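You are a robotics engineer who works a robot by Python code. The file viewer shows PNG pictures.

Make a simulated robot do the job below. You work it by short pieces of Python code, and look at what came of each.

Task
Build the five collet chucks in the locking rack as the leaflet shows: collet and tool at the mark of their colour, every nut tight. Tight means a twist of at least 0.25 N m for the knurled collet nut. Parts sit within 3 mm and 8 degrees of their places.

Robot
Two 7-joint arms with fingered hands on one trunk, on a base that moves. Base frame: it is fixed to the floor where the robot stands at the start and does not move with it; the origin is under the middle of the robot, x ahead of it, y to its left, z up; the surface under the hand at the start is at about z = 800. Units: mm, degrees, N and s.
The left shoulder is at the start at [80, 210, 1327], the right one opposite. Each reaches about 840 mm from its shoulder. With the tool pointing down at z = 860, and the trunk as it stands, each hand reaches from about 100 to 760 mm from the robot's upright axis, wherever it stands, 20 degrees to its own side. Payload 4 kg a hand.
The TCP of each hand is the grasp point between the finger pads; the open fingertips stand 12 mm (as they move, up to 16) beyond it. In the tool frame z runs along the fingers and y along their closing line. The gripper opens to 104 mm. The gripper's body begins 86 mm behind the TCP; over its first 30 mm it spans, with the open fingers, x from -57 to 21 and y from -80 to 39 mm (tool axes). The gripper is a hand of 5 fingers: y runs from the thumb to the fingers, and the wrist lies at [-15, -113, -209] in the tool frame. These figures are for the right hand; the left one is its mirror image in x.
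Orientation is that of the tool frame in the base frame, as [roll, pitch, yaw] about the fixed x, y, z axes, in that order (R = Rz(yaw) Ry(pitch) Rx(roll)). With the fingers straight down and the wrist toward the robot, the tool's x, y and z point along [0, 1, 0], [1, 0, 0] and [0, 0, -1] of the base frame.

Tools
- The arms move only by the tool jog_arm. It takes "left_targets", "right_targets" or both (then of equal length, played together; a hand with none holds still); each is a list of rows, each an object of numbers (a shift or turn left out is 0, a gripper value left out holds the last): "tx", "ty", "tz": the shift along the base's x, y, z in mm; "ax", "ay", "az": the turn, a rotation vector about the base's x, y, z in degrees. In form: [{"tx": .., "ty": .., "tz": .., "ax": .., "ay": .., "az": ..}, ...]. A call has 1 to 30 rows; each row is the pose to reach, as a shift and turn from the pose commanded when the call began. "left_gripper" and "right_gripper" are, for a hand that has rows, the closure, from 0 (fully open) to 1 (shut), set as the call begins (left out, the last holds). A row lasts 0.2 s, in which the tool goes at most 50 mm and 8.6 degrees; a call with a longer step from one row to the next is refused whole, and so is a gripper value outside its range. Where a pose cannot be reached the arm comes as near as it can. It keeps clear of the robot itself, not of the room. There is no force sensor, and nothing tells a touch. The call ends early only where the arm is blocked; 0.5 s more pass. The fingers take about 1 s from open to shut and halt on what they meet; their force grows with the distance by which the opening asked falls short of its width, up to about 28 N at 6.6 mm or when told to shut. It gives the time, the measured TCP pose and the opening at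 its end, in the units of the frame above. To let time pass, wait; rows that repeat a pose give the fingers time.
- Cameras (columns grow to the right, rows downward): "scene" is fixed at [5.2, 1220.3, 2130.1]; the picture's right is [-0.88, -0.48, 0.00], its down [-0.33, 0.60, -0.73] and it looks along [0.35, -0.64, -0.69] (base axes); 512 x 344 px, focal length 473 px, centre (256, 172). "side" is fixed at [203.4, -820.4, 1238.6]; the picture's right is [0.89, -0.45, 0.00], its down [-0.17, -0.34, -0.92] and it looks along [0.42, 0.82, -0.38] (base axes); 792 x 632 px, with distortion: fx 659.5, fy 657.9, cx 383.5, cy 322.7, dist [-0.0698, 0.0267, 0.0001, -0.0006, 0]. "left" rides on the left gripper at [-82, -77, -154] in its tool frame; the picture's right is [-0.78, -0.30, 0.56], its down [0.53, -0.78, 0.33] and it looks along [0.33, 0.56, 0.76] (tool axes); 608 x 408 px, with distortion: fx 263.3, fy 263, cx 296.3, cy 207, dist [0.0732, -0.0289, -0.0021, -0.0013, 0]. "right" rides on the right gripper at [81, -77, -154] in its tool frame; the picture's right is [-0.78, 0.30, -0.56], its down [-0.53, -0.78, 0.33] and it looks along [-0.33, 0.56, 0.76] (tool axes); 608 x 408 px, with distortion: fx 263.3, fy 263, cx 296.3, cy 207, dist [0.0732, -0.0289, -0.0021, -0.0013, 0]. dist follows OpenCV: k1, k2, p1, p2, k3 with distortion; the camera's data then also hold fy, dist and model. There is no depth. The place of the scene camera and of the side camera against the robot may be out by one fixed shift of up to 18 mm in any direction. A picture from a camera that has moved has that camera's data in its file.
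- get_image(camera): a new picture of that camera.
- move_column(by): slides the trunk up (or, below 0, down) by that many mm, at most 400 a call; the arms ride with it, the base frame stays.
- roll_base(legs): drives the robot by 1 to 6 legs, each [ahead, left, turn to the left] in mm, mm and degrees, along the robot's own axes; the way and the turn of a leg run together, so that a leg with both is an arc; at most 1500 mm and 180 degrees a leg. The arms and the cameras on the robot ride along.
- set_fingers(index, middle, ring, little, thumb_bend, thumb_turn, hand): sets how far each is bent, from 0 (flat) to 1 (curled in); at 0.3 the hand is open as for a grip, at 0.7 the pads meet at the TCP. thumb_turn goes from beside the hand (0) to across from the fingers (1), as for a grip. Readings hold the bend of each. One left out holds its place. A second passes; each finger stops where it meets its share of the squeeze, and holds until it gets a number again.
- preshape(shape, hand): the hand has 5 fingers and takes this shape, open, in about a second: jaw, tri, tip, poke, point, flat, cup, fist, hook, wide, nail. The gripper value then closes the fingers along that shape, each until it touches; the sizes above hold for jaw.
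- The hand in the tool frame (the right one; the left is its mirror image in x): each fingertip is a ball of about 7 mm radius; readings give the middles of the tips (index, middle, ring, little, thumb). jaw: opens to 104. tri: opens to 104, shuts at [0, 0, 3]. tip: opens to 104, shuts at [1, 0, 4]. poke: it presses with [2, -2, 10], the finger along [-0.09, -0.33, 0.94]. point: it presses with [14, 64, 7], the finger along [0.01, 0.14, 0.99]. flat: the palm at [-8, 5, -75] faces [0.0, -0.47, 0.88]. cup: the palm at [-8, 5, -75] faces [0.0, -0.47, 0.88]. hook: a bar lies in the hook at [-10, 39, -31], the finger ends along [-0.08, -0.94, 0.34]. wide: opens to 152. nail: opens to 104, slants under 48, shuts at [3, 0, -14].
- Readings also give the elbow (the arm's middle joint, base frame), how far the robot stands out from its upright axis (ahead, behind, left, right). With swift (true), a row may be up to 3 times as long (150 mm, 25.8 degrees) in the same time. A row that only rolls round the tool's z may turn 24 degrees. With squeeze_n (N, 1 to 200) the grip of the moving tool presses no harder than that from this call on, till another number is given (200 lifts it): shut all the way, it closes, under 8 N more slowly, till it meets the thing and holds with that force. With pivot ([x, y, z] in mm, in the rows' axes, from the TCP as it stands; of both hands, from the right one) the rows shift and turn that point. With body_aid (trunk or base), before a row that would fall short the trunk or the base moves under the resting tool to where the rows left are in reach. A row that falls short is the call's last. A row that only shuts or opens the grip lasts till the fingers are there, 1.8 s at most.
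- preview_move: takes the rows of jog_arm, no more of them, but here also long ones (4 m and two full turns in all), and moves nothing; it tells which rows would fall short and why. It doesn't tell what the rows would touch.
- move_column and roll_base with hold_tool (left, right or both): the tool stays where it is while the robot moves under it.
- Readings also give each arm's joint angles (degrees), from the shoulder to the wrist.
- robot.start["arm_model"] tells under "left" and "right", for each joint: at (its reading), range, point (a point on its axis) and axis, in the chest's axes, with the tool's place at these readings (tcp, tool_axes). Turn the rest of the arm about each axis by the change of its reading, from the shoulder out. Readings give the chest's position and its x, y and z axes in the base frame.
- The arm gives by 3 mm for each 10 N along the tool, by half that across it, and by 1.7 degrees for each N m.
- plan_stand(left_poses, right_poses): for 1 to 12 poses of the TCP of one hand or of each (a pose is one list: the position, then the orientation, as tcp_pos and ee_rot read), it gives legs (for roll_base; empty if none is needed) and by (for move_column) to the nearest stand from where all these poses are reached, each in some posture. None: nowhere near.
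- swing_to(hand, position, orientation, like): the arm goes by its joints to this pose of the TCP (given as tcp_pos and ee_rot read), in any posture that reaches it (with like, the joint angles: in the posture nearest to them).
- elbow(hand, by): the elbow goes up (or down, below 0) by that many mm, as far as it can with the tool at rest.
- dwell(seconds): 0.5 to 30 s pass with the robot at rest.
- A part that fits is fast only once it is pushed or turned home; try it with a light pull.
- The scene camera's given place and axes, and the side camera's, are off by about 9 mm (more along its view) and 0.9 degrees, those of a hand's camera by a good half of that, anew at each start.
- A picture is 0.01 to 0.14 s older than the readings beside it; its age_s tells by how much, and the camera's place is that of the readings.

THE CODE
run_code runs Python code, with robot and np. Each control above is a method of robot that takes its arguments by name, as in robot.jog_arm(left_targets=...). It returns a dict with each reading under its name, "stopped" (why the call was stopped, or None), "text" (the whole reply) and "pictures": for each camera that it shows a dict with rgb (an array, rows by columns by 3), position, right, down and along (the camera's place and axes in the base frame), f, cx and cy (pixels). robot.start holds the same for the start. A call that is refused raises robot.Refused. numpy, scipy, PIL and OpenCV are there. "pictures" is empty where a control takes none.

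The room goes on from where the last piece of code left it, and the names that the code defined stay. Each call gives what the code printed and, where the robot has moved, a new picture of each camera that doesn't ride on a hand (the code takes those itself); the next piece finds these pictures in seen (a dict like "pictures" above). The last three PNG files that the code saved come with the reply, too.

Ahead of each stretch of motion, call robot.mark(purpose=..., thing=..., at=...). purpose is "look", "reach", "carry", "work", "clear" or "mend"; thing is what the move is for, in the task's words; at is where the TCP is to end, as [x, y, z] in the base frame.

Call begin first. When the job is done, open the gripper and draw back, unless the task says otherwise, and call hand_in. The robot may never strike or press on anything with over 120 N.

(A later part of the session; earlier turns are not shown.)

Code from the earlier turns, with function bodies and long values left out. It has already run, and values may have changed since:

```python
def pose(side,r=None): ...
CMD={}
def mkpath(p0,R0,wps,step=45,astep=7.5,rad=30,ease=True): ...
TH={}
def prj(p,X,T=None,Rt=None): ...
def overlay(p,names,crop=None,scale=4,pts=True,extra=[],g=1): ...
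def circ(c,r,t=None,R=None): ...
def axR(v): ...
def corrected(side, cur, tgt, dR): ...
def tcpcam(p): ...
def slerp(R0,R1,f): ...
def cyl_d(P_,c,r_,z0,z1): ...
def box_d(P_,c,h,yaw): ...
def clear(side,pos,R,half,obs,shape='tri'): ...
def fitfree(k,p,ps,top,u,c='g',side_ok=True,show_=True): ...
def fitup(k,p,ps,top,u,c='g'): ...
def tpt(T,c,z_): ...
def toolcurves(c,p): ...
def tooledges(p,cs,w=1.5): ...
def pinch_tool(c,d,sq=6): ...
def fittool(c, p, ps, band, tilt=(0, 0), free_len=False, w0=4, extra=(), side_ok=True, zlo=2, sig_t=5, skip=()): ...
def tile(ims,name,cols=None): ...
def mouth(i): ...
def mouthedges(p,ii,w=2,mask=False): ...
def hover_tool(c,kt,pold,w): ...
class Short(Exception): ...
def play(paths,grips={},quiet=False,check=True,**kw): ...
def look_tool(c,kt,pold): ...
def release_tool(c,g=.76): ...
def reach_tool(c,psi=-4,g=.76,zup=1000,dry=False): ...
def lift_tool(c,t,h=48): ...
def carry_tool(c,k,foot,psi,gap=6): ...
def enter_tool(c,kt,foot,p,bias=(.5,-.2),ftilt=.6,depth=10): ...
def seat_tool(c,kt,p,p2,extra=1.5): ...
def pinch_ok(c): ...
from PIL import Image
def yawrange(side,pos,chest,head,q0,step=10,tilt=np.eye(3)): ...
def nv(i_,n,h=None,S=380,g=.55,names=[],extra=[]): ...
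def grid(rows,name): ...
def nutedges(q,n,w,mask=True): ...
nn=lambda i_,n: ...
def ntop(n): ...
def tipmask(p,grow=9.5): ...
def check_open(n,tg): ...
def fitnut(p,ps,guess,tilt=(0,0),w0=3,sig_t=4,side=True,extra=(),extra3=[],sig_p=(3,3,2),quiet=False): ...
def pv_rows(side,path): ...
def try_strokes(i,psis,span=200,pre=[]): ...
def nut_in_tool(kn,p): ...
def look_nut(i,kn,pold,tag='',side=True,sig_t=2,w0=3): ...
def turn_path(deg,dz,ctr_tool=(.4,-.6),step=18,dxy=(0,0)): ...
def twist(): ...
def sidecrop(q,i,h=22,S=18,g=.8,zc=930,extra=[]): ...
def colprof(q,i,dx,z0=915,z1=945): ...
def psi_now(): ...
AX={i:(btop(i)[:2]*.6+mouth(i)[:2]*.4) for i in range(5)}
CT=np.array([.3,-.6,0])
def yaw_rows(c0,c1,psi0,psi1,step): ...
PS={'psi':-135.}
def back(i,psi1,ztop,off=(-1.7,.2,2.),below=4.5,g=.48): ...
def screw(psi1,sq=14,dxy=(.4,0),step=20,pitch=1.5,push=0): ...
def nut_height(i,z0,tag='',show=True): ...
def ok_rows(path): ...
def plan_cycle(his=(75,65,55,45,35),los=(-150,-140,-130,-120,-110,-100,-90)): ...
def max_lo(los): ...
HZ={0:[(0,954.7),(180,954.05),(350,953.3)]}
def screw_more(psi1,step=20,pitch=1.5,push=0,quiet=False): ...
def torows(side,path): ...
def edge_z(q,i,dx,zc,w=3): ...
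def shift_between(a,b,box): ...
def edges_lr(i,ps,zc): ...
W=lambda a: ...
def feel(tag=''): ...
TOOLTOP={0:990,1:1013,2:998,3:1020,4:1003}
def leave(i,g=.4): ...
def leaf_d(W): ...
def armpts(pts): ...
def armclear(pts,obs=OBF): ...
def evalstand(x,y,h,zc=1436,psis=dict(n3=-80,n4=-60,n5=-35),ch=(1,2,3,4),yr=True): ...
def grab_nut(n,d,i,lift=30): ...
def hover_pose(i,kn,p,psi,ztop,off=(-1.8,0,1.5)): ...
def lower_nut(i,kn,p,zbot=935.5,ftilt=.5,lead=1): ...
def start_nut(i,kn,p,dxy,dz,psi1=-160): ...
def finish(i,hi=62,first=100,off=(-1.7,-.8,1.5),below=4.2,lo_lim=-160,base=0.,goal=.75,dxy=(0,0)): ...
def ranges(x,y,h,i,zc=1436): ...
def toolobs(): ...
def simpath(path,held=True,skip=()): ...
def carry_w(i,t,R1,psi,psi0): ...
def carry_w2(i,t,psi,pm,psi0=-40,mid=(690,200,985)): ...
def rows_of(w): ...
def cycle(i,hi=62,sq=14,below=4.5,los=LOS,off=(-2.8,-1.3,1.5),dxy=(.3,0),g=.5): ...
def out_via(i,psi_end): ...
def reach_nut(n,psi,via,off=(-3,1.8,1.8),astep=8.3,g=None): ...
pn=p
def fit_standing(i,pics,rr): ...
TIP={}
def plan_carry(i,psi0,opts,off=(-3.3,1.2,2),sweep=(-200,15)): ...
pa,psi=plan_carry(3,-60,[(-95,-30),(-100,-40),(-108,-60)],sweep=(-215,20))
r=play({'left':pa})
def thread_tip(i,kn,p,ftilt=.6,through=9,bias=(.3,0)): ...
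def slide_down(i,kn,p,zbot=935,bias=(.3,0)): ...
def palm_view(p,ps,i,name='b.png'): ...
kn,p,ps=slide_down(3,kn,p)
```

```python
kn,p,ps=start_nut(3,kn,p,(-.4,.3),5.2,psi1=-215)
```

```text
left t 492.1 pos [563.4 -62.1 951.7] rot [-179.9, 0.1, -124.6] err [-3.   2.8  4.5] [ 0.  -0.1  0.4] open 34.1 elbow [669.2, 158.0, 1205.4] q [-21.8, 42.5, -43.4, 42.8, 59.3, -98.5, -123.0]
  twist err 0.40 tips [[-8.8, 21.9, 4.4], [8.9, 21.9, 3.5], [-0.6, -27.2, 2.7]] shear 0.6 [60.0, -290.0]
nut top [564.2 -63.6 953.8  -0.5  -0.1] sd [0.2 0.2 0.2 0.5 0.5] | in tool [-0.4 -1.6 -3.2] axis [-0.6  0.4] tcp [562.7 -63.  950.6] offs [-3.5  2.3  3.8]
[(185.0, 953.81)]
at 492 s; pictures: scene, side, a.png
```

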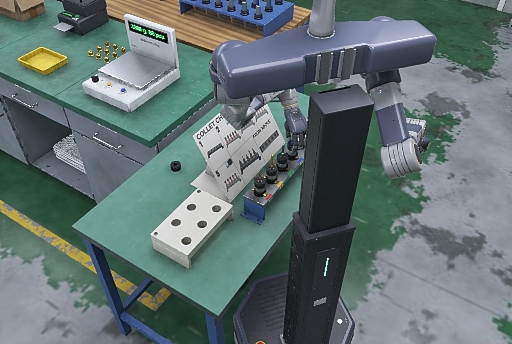

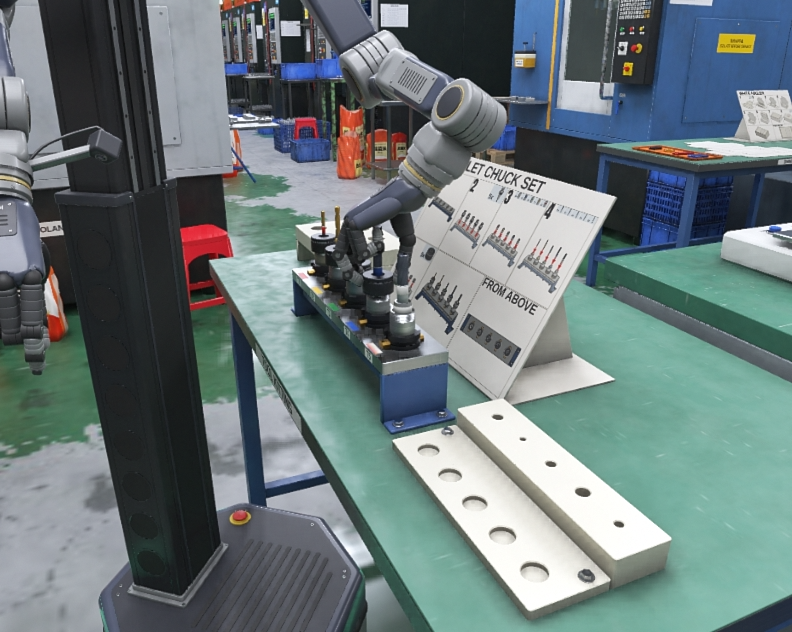

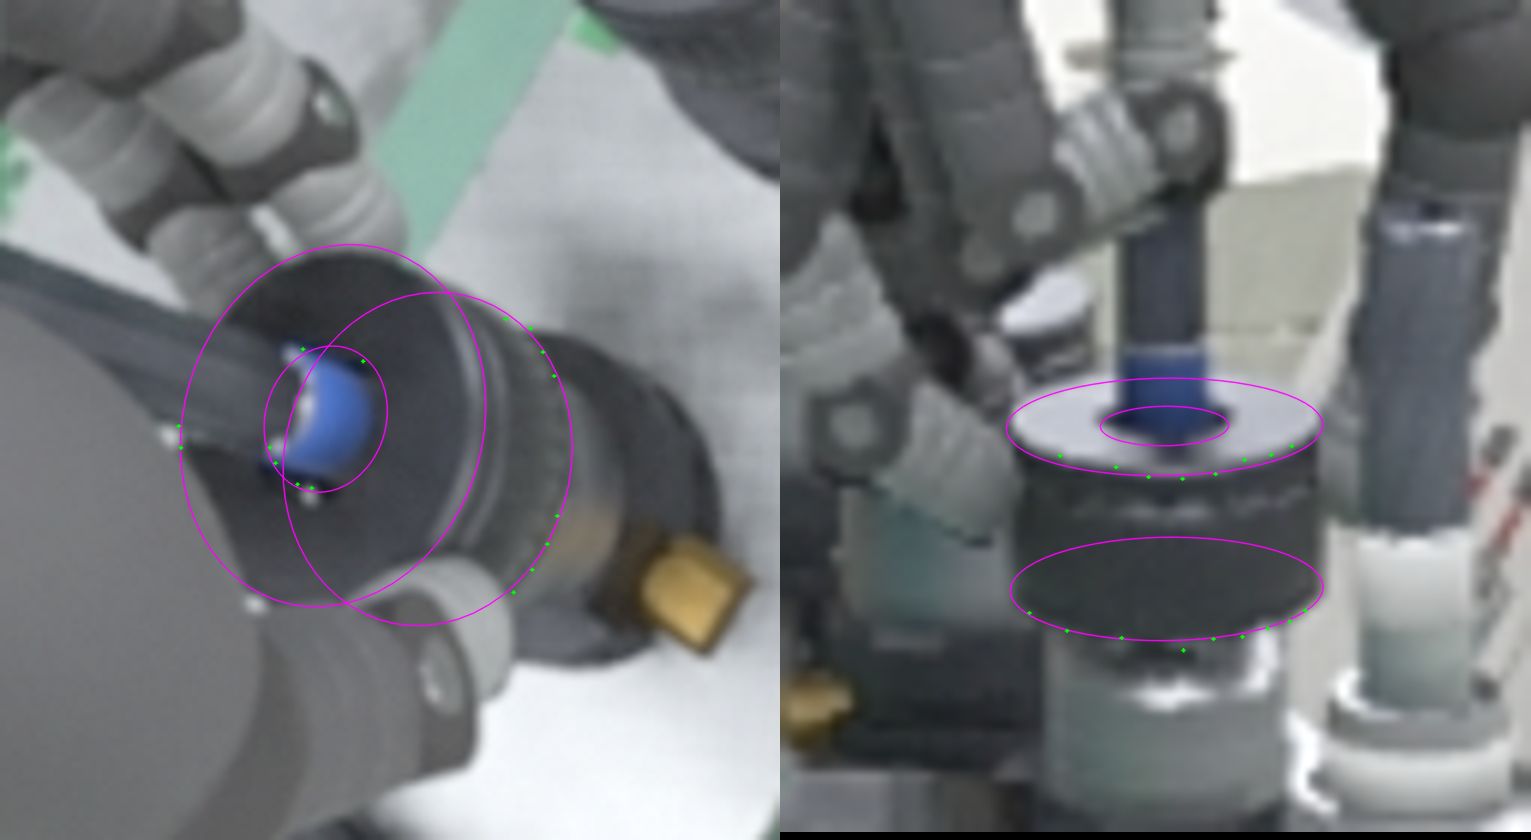

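```python
CT[:]=[-.3,-1.4,0]
LOSC=(-215,-205,-195,-185,-170,-150)
for n_ in range(3):
    kn,p,ps=cycle(3,hi=25,los=LOSC,off=(-3.7,1.6,1.8),dxy=(.2,.4),below=3.3)
    if abs(HZ[3][-1][1]-(954.7-HZ[3][-1][0]/240))>1: break
print('tip in tool',tcpcam(p)[1].T@(np.r_[TIP[3][:2],TOOLTOP[3]]-tcpcam(p)[0]))
```

```text
left t 496.1 pos [565.6 -62.5 950.6] rot [179.8, 0.4, 115.0] err [-3.   1.5  1.8] [-0.3 -0.4  0. ] open 52.2 elbow [584.4, 176.7, 1177.7] q [-48.7, 32.8, -28.8, 53.7, -10.0, -111.0, 135.9]
left t 500.1 pos [562.4 -62.  950.4] rot [-180.0, 0.1, -125.1] err [-4.   1.9  2.9] [ 0.1 -0.1 -0.1] open 32.4 elbow [675.2, 157.6, 1210.6] q [-21.0, 43.2, -46.3, 42.6, 61.6, -97.7, -122.9]
  twist err -0.10 tips [[-8.4, 23.1, 4.4], [9.2, 21.7, 4.0], [1.5, -26.5, 2.7]] shear -1.1 [70.0, -290.0]
nut top [564.  -63.  953.1  -0.2   0.2] sd [0.2 0.1 0.2 0.5 0.5] | in tool [-2.  -1.5 -3.3] axis [-0.3 -0. ] tcp [561.6 -63.8 949.8] offs [-4.5  0.7  2.6]
==> stroke 25 -215 height (425.0, 953.12) expected 952.93
left t 504.1 pos [564.9 -61.8 949.3] rot [179.9, 0.0, 115.3] err [-3.7  2.2  1.4] [ 0.  -0.1  0.3] open 51.9 elbow [583.1, 173.0, 1173.4] q [-48.4, 32.9, -29.2, 53.5, -9.4, -111.0, 136.1]
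left t 508.4 pos [562.  -62.5 950. ] rot [-180.0, 0.3, -125.0] err [-4.4  1.4  3.4] [ 0.2 -0.2  0. ] open 31.7 elbow [673.8, 157.4, 1210.5] q [-21.1, 43.6, -47.2, 41.9, 62.4, -97.2, -122.8]
  twist err 0.00 tips [[-9.2, 22.5, 3.7], [9.3, 22.3, 3.5], [-0.3, -26.6, 2.9]] shear 0.4 [70.0, -290.0]
nut top [564.3 -63.2 952.3  -0.4  -0. ] sd [0.2 0.2 0.2 0.5 0.5] | in tool [-2.5 -1.6 -3.2] axis [-0.6  0.3] tcp [561.5 -64.2 949. ] offs [-4.7  0.2  2.7]
==> stroke 25 -215 height (665.0, 952.26) expected 951.93
left t 512.5 pos [564.6 -61.9 948.6] rot [-179.8, 0.0, 115.4] err [-4.   2.1  1.6] [-0.1  0.2  0.4] open 51.7 elbow [586.6, 174.7, 1177.5] q [-47.5, 33.0, -30.7, 53.8, -8.2, -111.1, 136.7]
left t 516.6 pos [561.5 -62.7 948.6] rot [179.9, -0.3, -125.1] err [-4.9  1.2  2.9] [-0.2  0.3 -0.1] open 31.8 elbow [679.9, 154.0, 1209.5] q [-20.0, 43.8, -49.5, 42.4, 64.3, -96.4, -122.9]
  twist err -0.10 tips [[-8.5, 22.4, 4.4], [10.2, 21.1, 4.0], [0.1, -26.9, 4.1]] shear 0.7 [70.0, -290.0]
nut top [564.2 -63.  951.2  -0.4  -0. ] sd [0.2 0.2 0.2 0.5 0.5] | in tool [-2.2 -2.1 -3.2] axis [0.  0.3] tcp [561.2 -63.6 948. ] offs [-5.   0.6  2.5]
==> stroke 25 -215 height (905.0, 951.2) expected 950.93
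tip in tool [ -1.8  -2.5 -71.3]
at 517 s; pictures: scene, side, a.png
```

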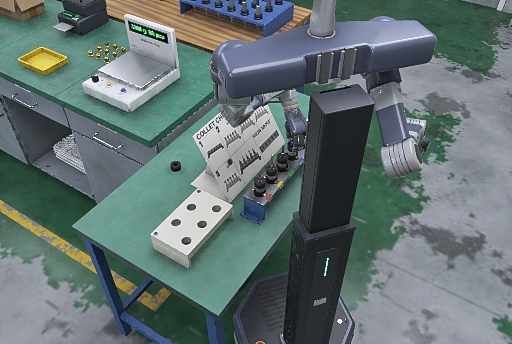

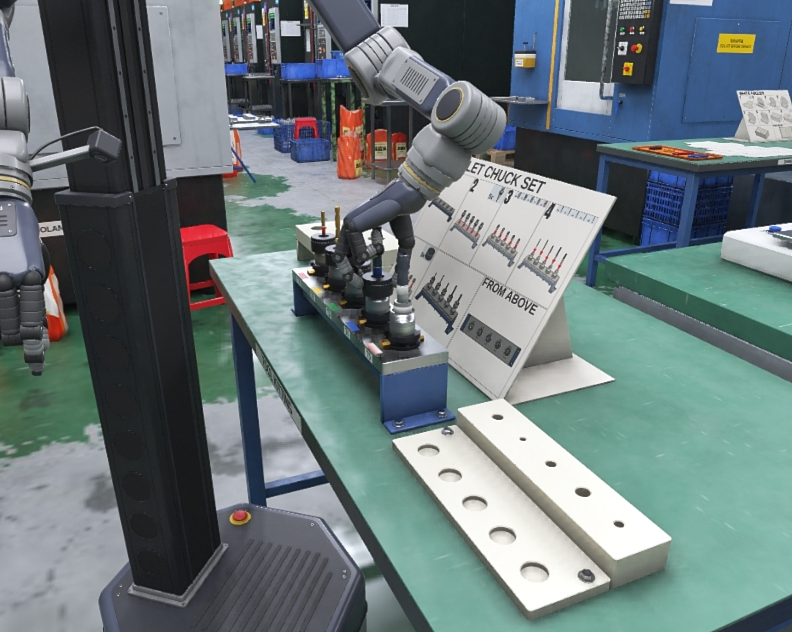

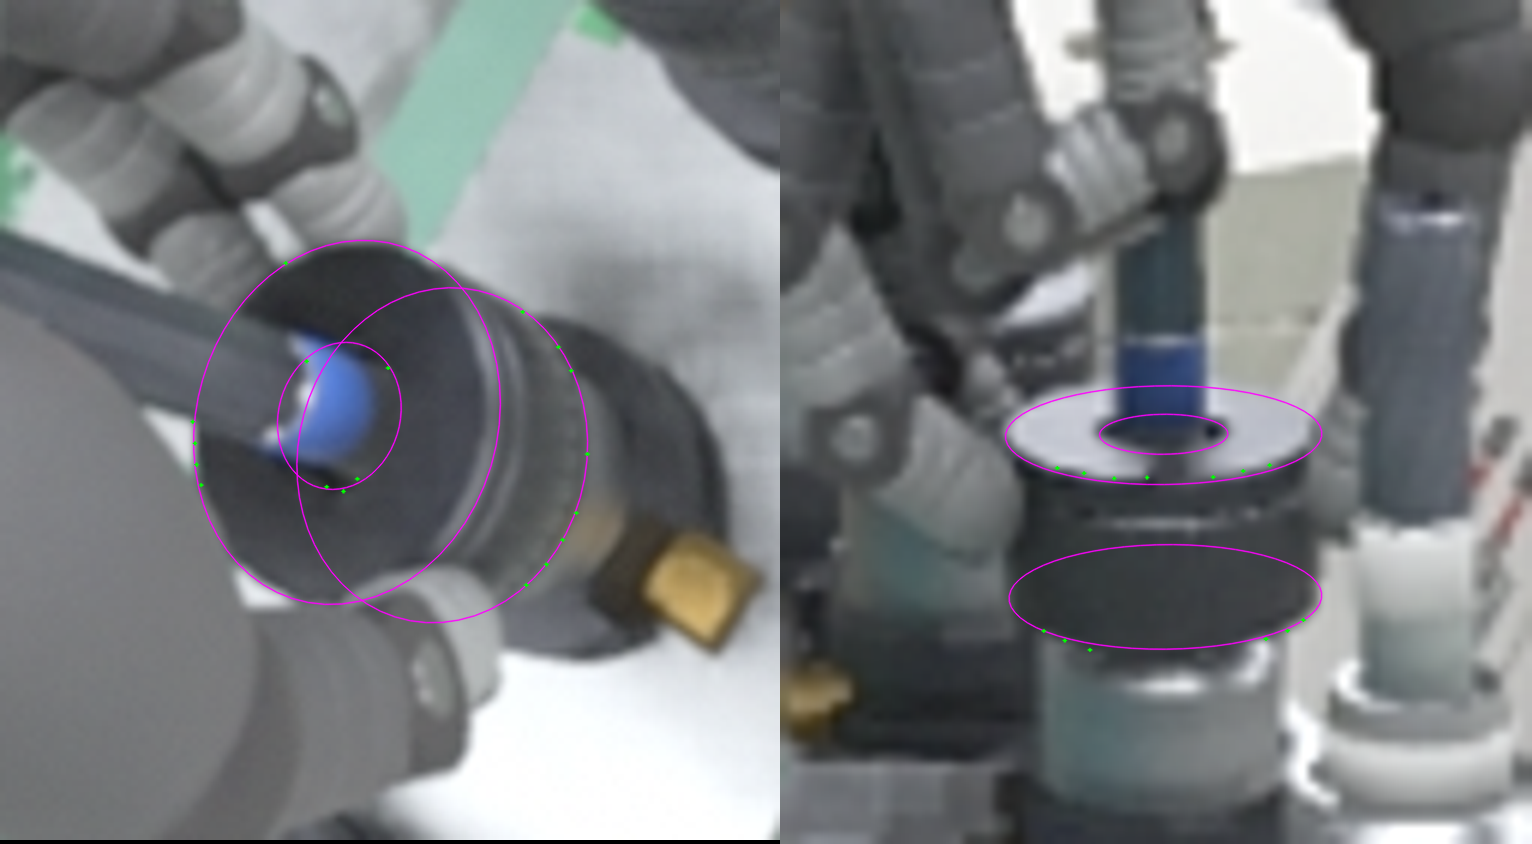

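```python
import inspect
robot.mark(purpose='work',thing='collet nut',at=[float(AX[3][0]),float(AX[3][1]),948.])
k,p,ps=cycle(3,hi=25,los=LOSC,off=(-3.7,1.6,1.8),dxy=(.8,1),below=2.3)
print(pose('left'),CMD['left'][0])
```

```text
left t 520.6 pos [565.3 -62.7 949.2] rot [179.9, -0.1, 115.2] err [-3.3  1.3  2.2] [ 0.1 -0.   0.2] open 52.3 elbow [588.8, 175.7, 1175.5] q [-46.8, 33.4, -32.5, 53.3, -7.1, -111.1, 137.1]
left t 524.9 pos [563.9 -63.6 949.5] rot [179.9, 0.1, -124.9] err [-3.1 -0.3  3.8] [0.1 0.  0.1] open 33.0 elbow [684.0, 157.7, 1213.7] q [-19.3, 44.3, -51.8, 42.5, 65.9, -95.9, -122.4]
  twist err 0.10 tips [[-7.5, 23.4, 3.6], [9.2, 22.3, 4.2], [1.2, -25.9, 2.7]] shear -0.4 [70.0, -290.0]
nut top [564.2 -63.1 950.1  -0.2   0.1] sd [0.2 0.2 0.2 0.5 0.6] | in tool [-1.4 -1.5 -2. ] axis [-0.2  0.1] tcp [562.2 -63.4 948. ] offs [-4.2 -0.2  2.8]
==> stroke 25 -215 height (1145.0, 950.06) expected 949.93
(array([563.9, -63.6, 949.5]), array([[-0.6, -0.8, -0. ],
       [-0.8,  0.6,  0. ],
       [-0. ,  0. , -1. ]])) [567.  -63.3 945.7]
at 525 s; pictures: scene, side, a.png
```

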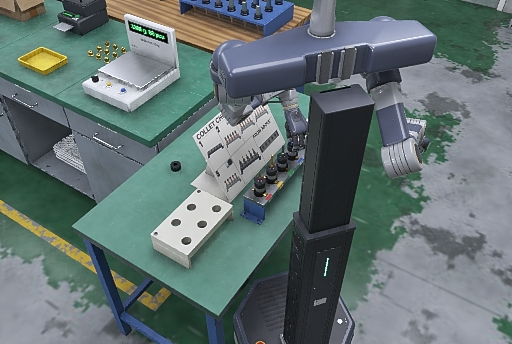

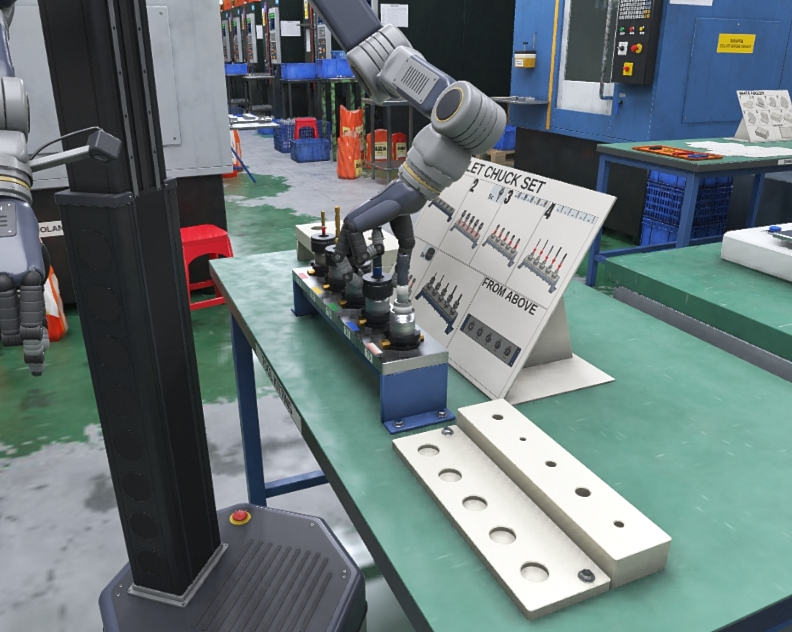

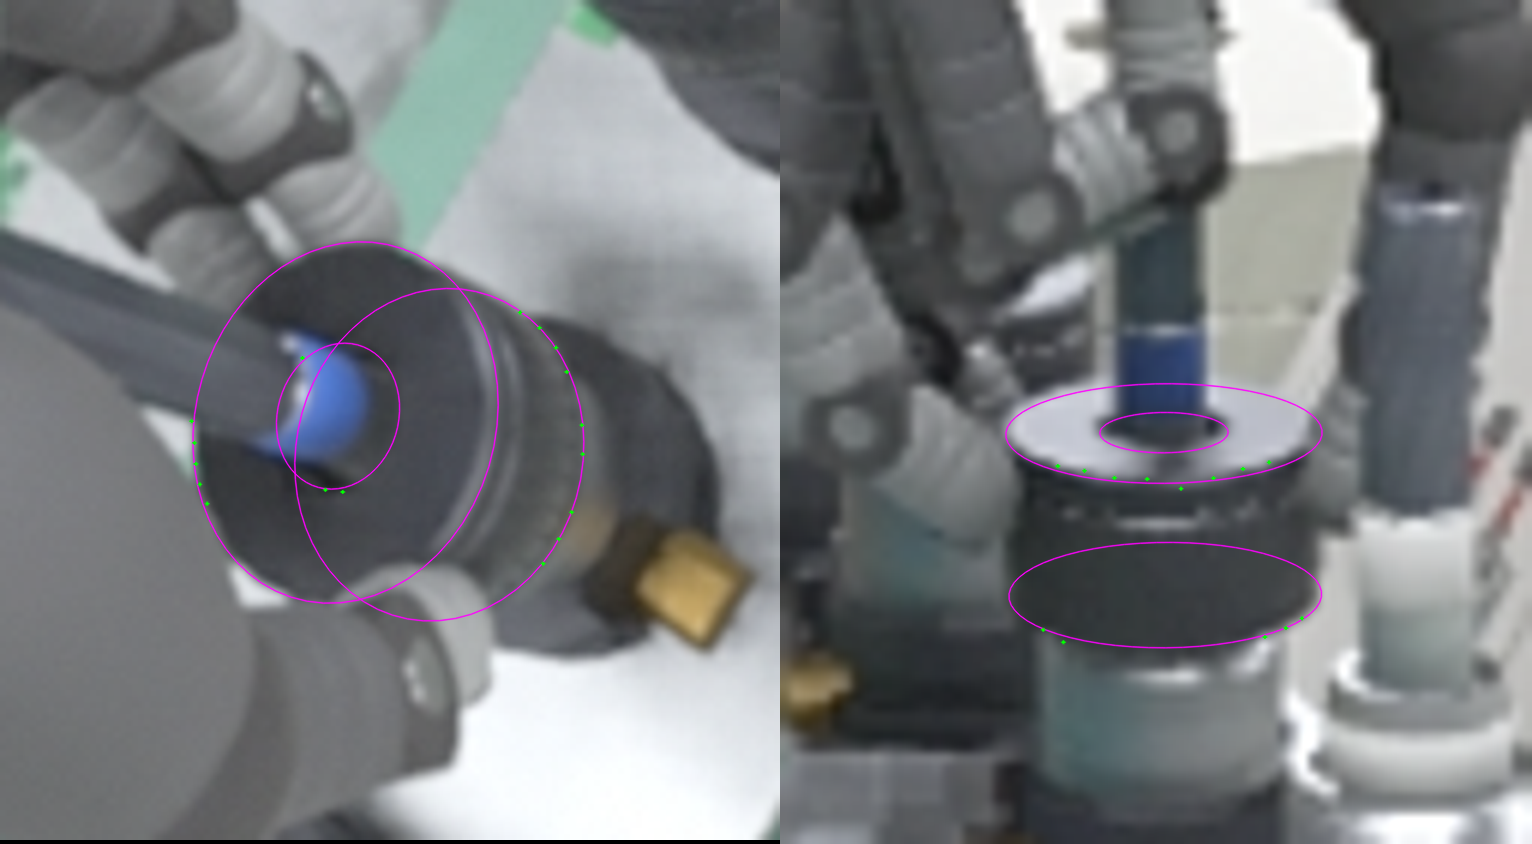

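```python
k,p,ps=cycle(3,hi=25,los=LOSC,off=(-3.7,1.6,1.9),dxy=(.8,1),below=2.3)
print(pose('left'),CMD['left'][0])
```

```text
left t 528.9 pos [564.1 -62.1 948.8] rot [179.8, 0.4, 115.4] err [-4.5  1.9  3. ] [-0.3 -0.4  0.4] open 51.7 elbow [590.3, 174.9, 1178.1] q [-46.3, 33.6, -33.9, 53.1, -6.2, -110.9, 138.0]
left t 533.2 pos [564.  -63.6 947.6] rot [179.8, 0.0, -124.8] err [-3.  -0.3  3.1] [0.1 0.2 0.2] open 33.1 elbow [691.6, 152.4, 1217.9] q [-18.3, 45.3, -55.6, 42.4, 69.2, -94.7, -121.9]
  twist err 0.20 tips [[-9.6, 23.5, 3.8], [8.8, 22.3, 3.6], [1.3, -26.1, 2.9]] shear -1.7 [70.0, -290.0]
nut top [564.1 -63.  948.8  -0.3  -0.2] sd [0.2 0.2 0.2 0.5 0.5] | in tool [-1.8 -0.9 -1.2] axis [-0.1  0.4] tcp [562.3 -63.9 947.6] offs [-4.1 -0.5  3.1]
==> stroke 25 -215 height (1385.0, 948.8) expected 948.93
(array([564. , -63.6, 947.6]), array([[-0.6, -0.8, -0. ],
       [-0.8,  0.6,  0. ],
       [ 0. ,  0. , -1. ]])) [567.  -63.3 944.5]
at 533 s; pictures: scene, side, a.png
```

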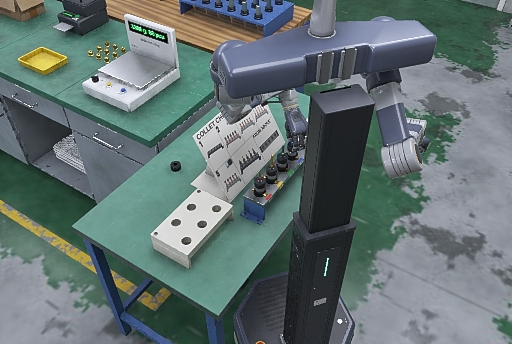

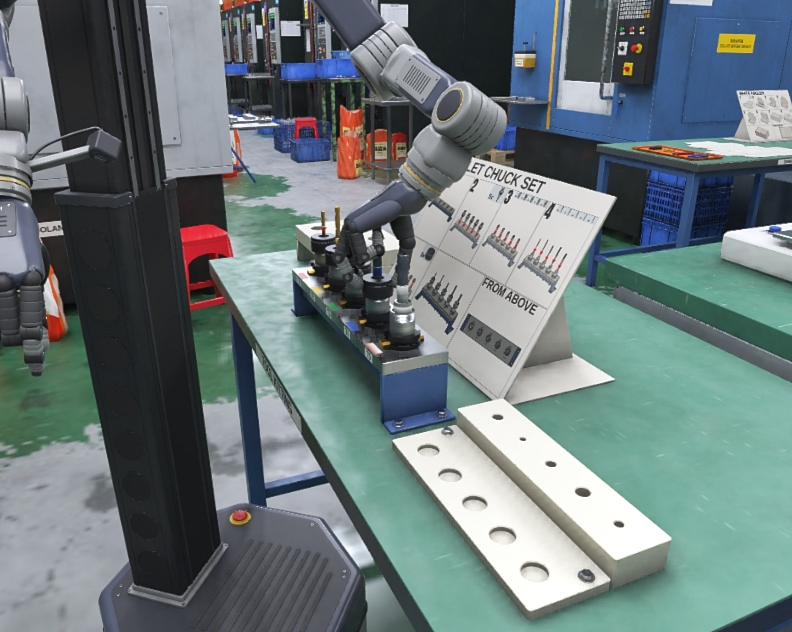

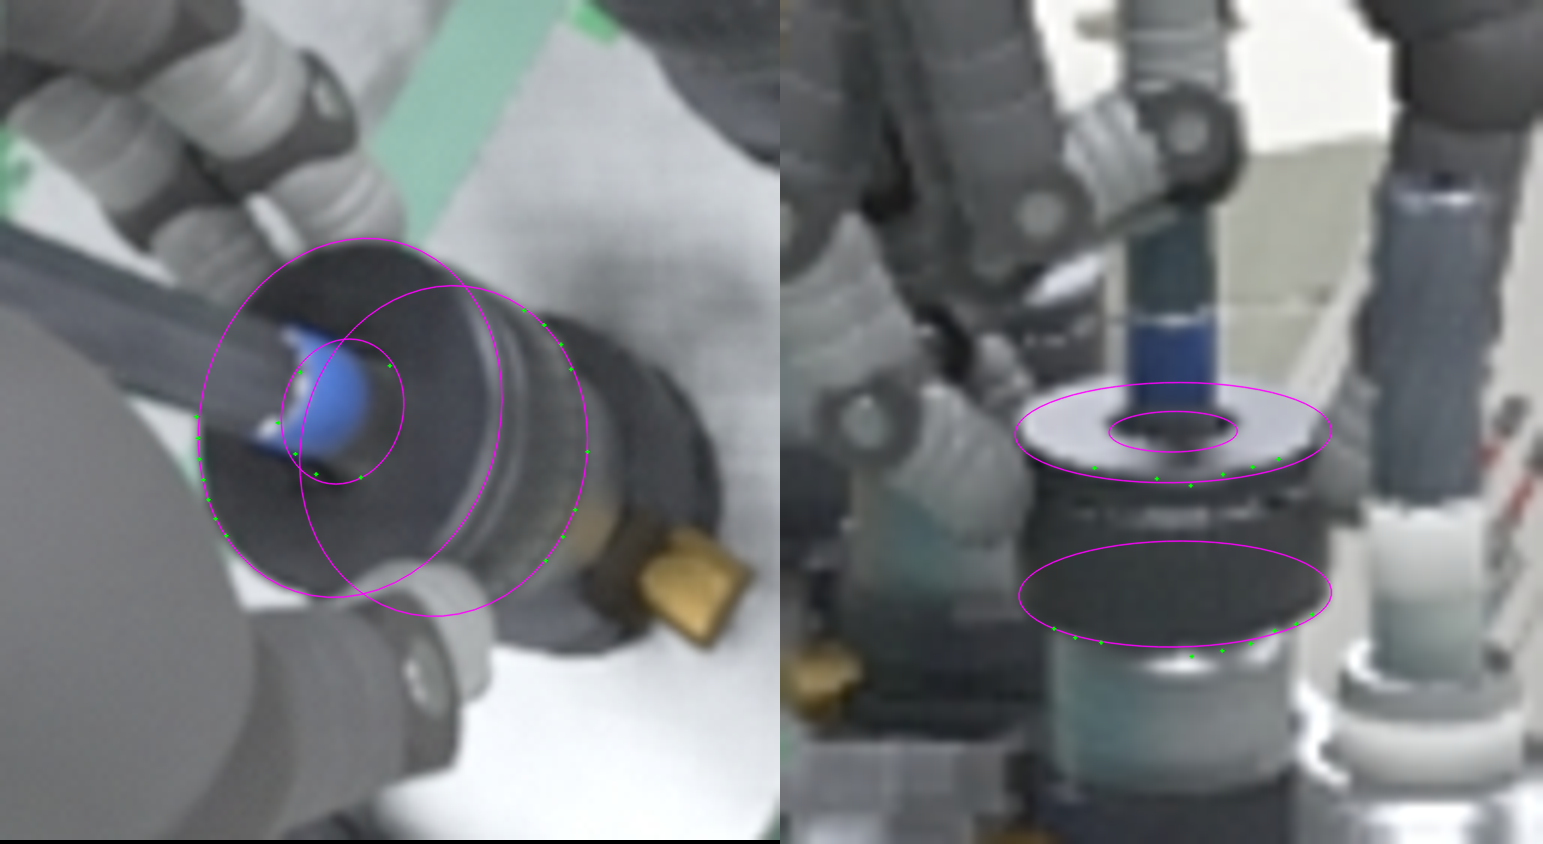

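```python
f=finish(3,hi=25,first=100,off=(-4,1.3,2.6),below=2.3,lo_lim=-222,base=.1,goal=.85)
print(PS,pose('left')[0],CMD['left'][0])
```

```text
left t 537.3 pos [566.1 -61.2 947.2] rot [-179.9, 0.2, 115.4] err [-2.8  2.5  3.3] [-0.2  0.   0.4] open 54.3 elbow [591.5, 171.9, 1179.3] q [-45.2, 33.8, -35.8, 53.3, -4.7, -110.7, 138.5]
left t 539.8 pos [565.3 -63.9 947.3] rot [-179.8, -0.1, 15.3] err [-3.1  1.9  3.8] [ 0.2 -0.   0.3] open 29.2 elbow [573.2, 347.7, 1134.9] q [3.4, -1.1, -55.4, 90.5, -15.2, -55.5, 24.1]
  twist err 0.30 tips [[-8.8, 22.5, 5.2], [7.6, 21.0, 3.0], [-0.6, -26.5, 3.4]] shear -0.0 [200.0, -150.0]
  feel psi -75 yaw err cam 0.38 read 0.30 | tilt [ 0.2 -0.1] offs [-2.3  1.6  2.9] shear -0.0 tips [[-8.8, 22.5], [7.6, 21.0], [-0.6, -26.5]]
  feel psi -84 yaw err cam 0.37 read 0.50 | tilt [ 0.1 -0.3] offs [-2.   1.4  2.9] shear 1.5 tips [[-8.8, 22.5], [8.9, 20.8], [-1.5, -25.8]]
  feel psi -93 yaw err cam 0.66 read 0.70 | tilt [-0.1  0.2] offs [-1.9  1.3  2.7] shear 1.5 tips [[-8.8, 22.5], [8.9, 20.8], [-1.5, -25.8]]
  feel psi -102 yaw err cam 0.49 read 0.50 | tilt [-0.2  0.1] offs [-2.   1.2  2.9] shear 2.5 tips [[-8.8, 22.5], [8.9, 20.8], [-2.5, -25.2]]
  feel psi -111 yaw err cam 0.64 read 0.70 | tilt [-0.2 -0. ] offs [-2.1  0.7  2.9] shear 2.5 tips [[-8.8, 22.5], [8.9, 20.8], [-2.5, -25.2]]
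  feel psi -120 yaw err cam 0.61 read 0.40 | tilt [-0.1  0.1] offs [-2.3  0.7  2.9] shear 3.1 tips [[-8.8, 22.5], [10.1, 21.1], [-2.5, -25.2]]
  feel psi -129 yaw err cam 0.89 read 0.70 | tilt [-0.2 -0. ] offs [-2.5  0.5  3. ] shear 1.7 tips [[-8.8, 22.5], [10.1, 21.1], [-1.1, -24.9]]
  feel psi -138 yaw err cam 1.08 read 1.00 | tilt [-0.1  0.1] offs [-2.7  0.2  2.8] shear 1.7 tips [[-8.8, 22.5], [10.1, 21.1], [-1.1, -24.9]]
total 1548.0 twist 0.98
{'psi': -138} [564.1 -65.5 946. ] [566.9 -65.7 943.2]
at 546 s; pictures: scene, side
```

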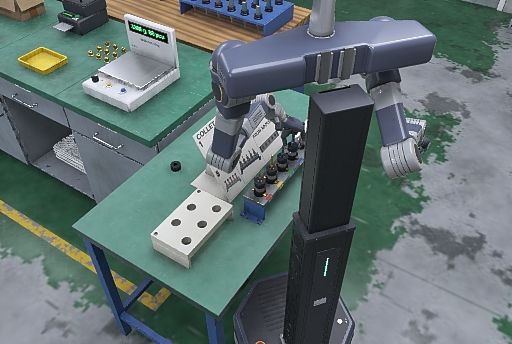

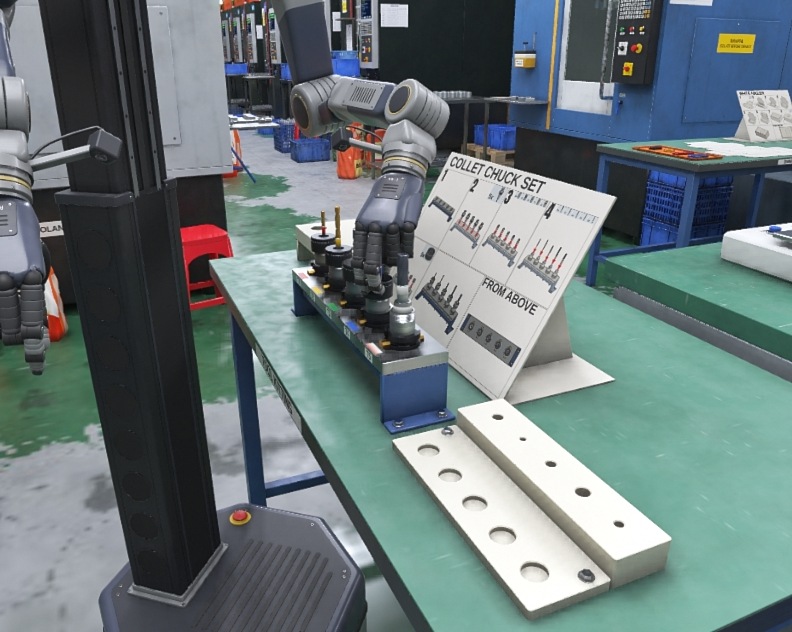

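```python
screw_more(PS['psi']-9,step=5,quiet=True);f1=feel('')
Image.fromarray(f1[0]['rgb']).resize((1216,816)).save('a.png')
```

```text
feel psi -147 yaw err cam 1.15 read 1.10 | tilt [-0.2 -0. ] offs [-2.6 -0.1  2.8] shear 1.7 tips [[-8.8, 22.5], [10.1, 21.1], [-1.1, -24.9]]
at 547 s; pictures: scene, side, a.png
```

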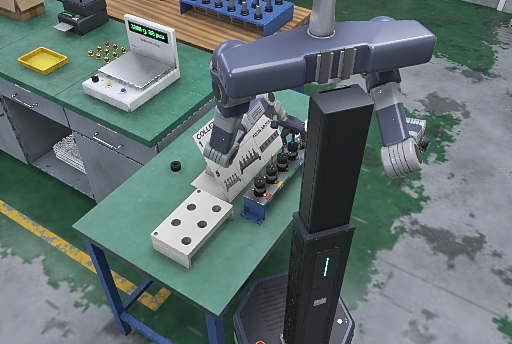

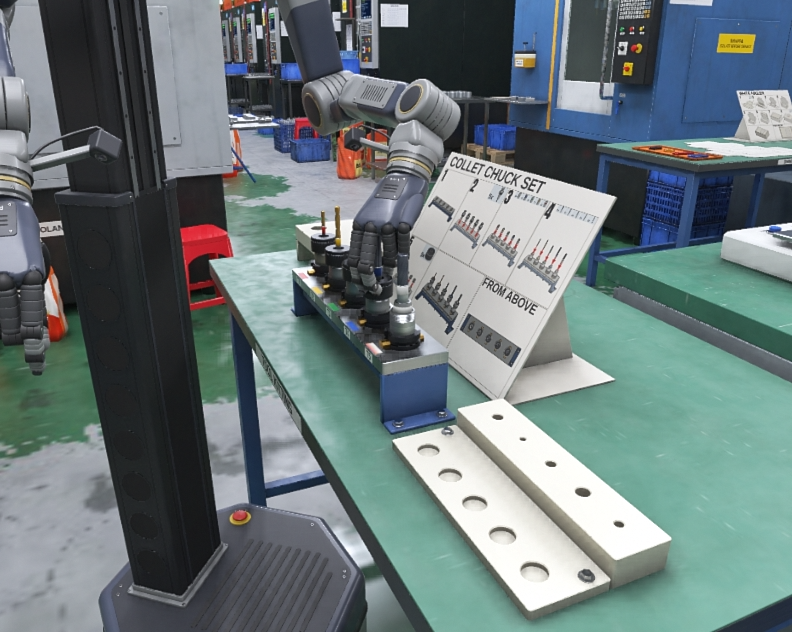

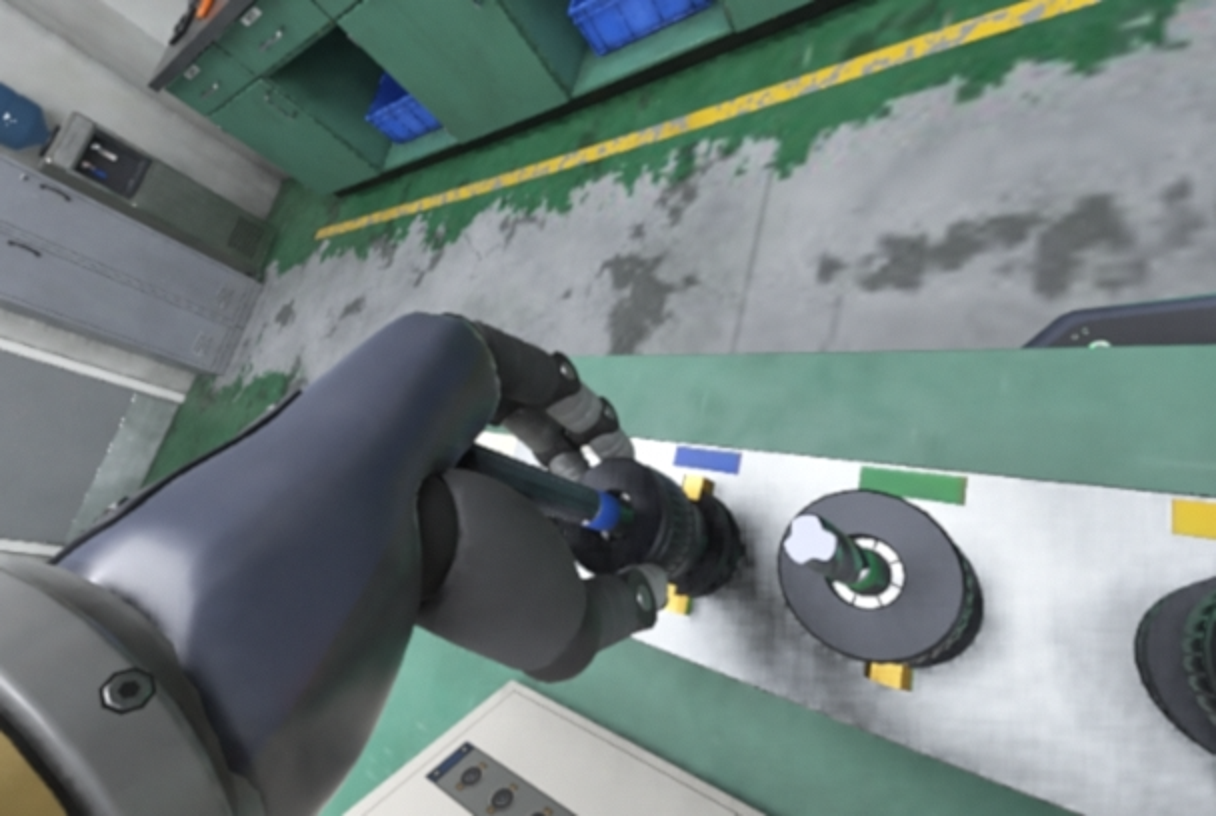

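```python
leave(3,g=.47);f2=feel('')
print('springback',f1[1]-f2[1],'Nm',(f1[1]-f2[1])/1.7)
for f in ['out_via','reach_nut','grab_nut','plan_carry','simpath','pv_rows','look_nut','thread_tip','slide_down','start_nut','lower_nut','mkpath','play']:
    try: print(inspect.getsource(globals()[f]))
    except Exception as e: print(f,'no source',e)
```

```text
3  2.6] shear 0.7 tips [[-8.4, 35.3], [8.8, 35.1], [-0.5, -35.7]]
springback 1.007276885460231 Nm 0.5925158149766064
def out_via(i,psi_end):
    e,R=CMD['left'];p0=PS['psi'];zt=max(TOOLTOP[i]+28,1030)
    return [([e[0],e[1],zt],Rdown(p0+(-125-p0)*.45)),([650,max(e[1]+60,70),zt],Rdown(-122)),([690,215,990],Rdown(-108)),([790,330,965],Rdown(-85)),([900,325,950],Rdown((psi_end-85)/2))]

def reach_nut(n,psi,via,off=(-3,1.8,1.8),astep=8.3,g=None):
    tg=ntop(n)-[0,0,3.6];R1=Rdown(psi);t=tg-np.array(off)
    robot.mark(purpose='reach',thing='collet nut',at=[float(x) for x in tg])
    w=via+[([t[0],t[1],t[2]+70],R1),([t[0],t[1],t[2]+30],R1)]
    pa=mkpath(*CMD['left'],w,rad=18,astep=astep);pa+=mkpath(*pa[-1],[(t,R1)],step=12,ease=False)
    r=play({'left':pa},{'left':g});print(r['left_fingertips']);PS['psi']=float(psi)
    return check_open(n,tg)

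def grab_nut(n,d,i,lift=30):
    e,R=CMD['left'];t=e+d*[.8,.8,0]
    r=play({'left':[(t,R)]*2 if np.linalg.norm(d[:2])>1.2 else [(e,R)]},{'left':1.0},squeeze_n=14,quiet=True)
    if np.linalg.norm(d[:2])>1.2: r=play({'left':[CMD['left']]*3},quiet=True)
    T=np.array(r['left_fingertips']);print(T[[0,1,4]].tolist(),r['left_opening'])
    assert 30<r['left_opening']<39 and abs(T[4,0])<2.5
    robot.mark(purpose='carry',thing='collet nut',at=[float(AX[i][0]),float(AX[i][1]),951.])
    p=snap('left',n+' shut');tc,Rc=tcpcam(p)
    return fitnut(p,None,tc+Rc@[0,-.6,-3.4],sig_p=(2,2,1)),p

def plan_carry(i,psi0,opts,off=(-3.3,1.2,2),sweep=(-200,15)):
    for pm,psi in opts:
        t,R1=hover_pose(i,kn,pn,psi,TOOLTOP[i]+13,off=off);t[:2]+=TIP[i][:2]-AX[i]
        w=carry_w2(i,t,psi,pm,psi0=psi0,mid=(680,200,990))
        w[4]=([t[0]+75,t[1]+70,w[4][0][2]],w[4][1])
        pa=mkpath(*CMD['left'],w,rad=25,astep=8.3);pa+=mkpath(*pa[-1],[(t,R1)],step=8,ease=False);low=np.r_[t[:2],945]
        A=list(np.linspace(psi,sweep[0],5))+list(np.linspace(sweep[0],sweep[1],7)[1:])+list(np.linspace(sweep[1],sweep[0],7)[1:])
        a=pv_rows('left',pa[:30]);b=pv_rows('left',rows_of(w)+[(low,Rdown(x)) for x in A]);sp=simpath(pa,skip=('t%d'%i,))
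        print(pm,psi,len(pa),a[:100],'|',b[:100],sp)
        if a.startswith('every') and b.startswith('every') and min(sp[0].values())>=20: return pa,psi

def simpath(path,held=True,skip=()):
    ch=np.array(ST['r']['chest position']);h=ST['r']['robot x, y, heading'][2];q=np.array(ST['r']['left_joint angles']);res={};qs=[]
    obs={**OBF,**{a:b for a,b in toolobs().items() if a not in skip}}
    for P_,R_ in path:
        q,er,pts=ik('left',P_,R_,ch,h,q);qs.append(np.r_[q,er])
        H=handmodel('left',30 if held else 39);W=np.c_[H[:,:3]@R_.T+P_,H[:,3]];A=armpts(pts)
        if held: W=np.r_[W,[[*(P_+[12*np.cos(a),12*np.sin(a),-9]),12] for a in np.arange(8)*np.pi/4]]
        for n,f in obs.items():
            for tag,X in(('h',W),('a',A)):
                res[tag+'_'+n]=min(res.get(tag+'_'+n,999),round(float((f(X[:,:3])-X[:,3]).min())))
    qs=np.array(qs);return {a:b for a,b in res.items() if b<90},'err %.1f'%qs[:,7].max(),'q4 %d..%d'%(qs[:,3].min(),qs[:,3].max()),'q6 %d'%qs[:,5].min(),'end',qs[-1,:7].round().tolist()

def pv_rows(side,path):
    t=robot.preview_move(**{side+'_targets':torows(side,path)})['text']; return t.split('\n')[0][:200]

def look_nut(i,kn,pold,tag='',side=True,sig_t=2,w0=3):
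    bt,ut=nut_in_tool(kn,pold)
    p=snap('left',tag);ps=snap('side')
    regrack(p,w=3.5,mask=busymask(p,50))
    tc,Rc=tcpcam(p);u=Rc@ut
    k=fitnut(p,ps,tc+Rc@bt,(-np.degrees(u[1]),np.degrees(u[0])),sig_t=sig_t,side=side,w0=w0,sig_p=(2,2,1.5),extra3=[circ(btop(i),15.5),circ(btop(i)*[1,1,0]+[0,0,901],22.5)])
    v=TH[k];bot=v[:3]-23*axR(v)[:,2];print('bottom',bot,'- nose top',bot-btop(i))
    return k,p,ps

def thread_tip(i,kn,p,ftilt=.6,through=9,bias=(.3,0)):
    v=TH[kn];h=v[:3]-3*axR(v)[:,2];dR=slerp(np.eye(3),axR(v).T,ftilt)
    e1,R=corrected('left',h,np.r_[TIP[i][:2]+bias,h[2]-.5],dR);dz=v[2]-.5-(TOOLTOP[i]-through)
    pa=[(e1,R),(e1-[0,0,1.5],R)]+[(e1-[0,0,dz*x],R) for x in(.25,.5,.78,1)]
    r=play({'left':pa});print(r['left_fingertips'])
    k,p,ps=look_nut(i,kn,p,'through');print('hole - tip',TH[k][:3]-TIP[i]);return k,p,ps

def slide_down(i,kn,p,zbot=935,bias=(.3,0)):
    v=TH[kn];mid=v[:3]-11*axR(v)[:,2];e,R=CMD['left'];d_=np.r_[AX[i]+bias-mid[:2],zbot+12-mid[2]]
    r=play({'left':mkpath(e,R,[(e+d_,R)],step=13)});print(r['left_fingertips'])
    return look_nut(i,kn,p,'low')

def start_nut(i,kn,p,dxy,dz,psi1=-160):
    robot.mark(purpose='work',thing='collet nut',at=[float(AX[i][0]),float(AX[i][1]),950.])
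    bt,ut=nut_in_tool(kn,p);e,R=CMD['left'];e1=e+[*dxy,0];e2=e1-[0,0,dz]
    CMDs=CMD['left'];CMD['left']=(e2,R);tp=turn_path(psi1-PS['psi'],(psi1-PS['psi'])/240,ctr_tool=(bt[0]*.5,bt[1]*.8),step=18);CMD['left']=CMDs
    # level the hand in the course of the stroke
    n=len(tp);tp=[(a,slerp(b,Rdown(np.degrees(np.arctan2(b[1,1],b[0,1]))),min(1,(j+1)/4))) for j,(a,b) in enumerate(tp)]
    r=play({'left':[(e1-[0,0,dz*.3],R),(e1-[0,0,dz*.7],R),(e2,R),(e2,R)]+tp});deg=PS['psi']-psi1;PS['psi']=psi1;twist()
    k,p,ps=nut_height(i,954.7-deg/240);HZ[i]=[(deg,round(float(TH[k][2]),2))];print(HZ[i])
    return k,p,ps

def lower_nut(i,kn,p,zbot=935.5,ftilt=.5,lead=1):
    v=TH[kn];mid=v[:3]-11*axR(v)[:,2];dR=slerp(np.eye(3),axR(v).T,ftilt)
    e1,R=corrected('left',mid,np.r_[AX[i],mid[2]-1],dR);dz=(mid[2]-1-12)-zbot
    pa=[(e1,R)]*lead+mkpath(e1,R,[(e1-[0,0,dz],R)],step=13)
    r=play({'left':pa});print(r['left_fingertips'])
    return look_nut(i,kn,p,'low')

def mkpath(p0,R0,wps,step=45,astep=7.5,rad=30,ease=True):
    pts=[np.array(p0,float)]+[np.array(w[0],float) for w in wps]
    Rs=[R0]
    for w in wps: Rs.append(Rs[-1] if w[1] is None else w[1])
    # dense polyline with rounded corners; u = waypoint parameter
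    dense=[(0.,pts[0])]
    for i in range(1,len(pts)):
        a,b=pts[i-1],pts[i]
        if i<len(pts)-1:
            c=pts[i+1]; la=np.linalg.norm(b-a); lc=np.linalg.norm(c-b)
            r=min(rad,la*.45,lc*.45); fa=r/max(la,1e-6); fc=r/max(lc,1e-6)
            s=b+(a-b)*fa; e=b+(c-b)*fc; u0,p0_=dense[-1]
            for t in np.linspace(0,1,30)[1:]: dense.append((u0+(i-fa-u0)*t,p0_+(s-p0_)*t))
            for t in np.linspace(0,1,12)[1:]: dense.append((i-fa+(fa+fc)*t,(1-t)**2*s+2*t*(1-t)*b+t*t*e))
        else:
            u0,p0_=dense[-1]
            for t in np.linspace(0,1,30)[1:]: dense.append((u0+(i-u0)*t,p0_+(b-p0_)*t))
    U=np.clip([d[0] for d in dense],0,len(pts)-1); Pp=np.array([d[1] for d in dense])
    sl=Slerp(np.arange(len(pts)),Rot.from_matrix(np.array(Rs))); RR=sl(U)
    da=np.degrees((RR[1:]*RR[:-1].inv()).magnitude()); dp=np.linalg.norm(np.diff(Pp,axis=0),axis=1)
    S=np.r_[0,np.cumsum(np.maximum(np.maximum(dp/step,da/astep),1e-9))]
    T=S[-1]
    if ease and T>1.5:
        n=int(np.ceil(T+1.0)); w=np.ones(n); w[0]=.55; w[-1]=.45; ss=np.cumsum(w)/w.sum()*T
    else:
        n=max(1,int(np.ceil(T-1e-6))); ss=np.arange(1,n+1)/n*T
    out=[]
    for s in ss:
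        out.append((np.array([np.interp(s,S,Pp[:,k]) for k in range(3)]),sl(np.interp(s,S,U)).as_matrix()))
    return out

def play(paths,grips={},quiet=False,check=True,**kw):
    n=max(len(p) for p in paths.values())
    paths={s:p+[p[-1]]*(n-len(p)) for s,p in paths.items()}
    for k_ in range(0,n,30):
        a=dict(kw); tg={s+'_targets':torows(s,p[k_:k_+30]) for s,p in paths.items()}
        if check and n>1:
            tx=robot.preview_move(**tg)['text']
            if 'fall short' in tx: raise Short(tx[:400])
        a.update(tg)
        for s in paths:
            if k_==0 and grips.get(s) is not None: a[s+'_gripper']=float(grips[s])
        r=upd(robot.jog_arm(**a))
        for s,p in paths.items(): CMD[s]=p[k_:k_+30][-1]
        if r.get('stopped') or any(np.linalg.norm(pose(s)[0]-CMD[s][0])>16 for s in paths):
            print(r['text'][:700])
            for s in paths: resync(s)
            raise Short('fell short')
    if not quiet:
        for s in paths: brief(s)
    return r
at 549 s; pictures: scene, side
```

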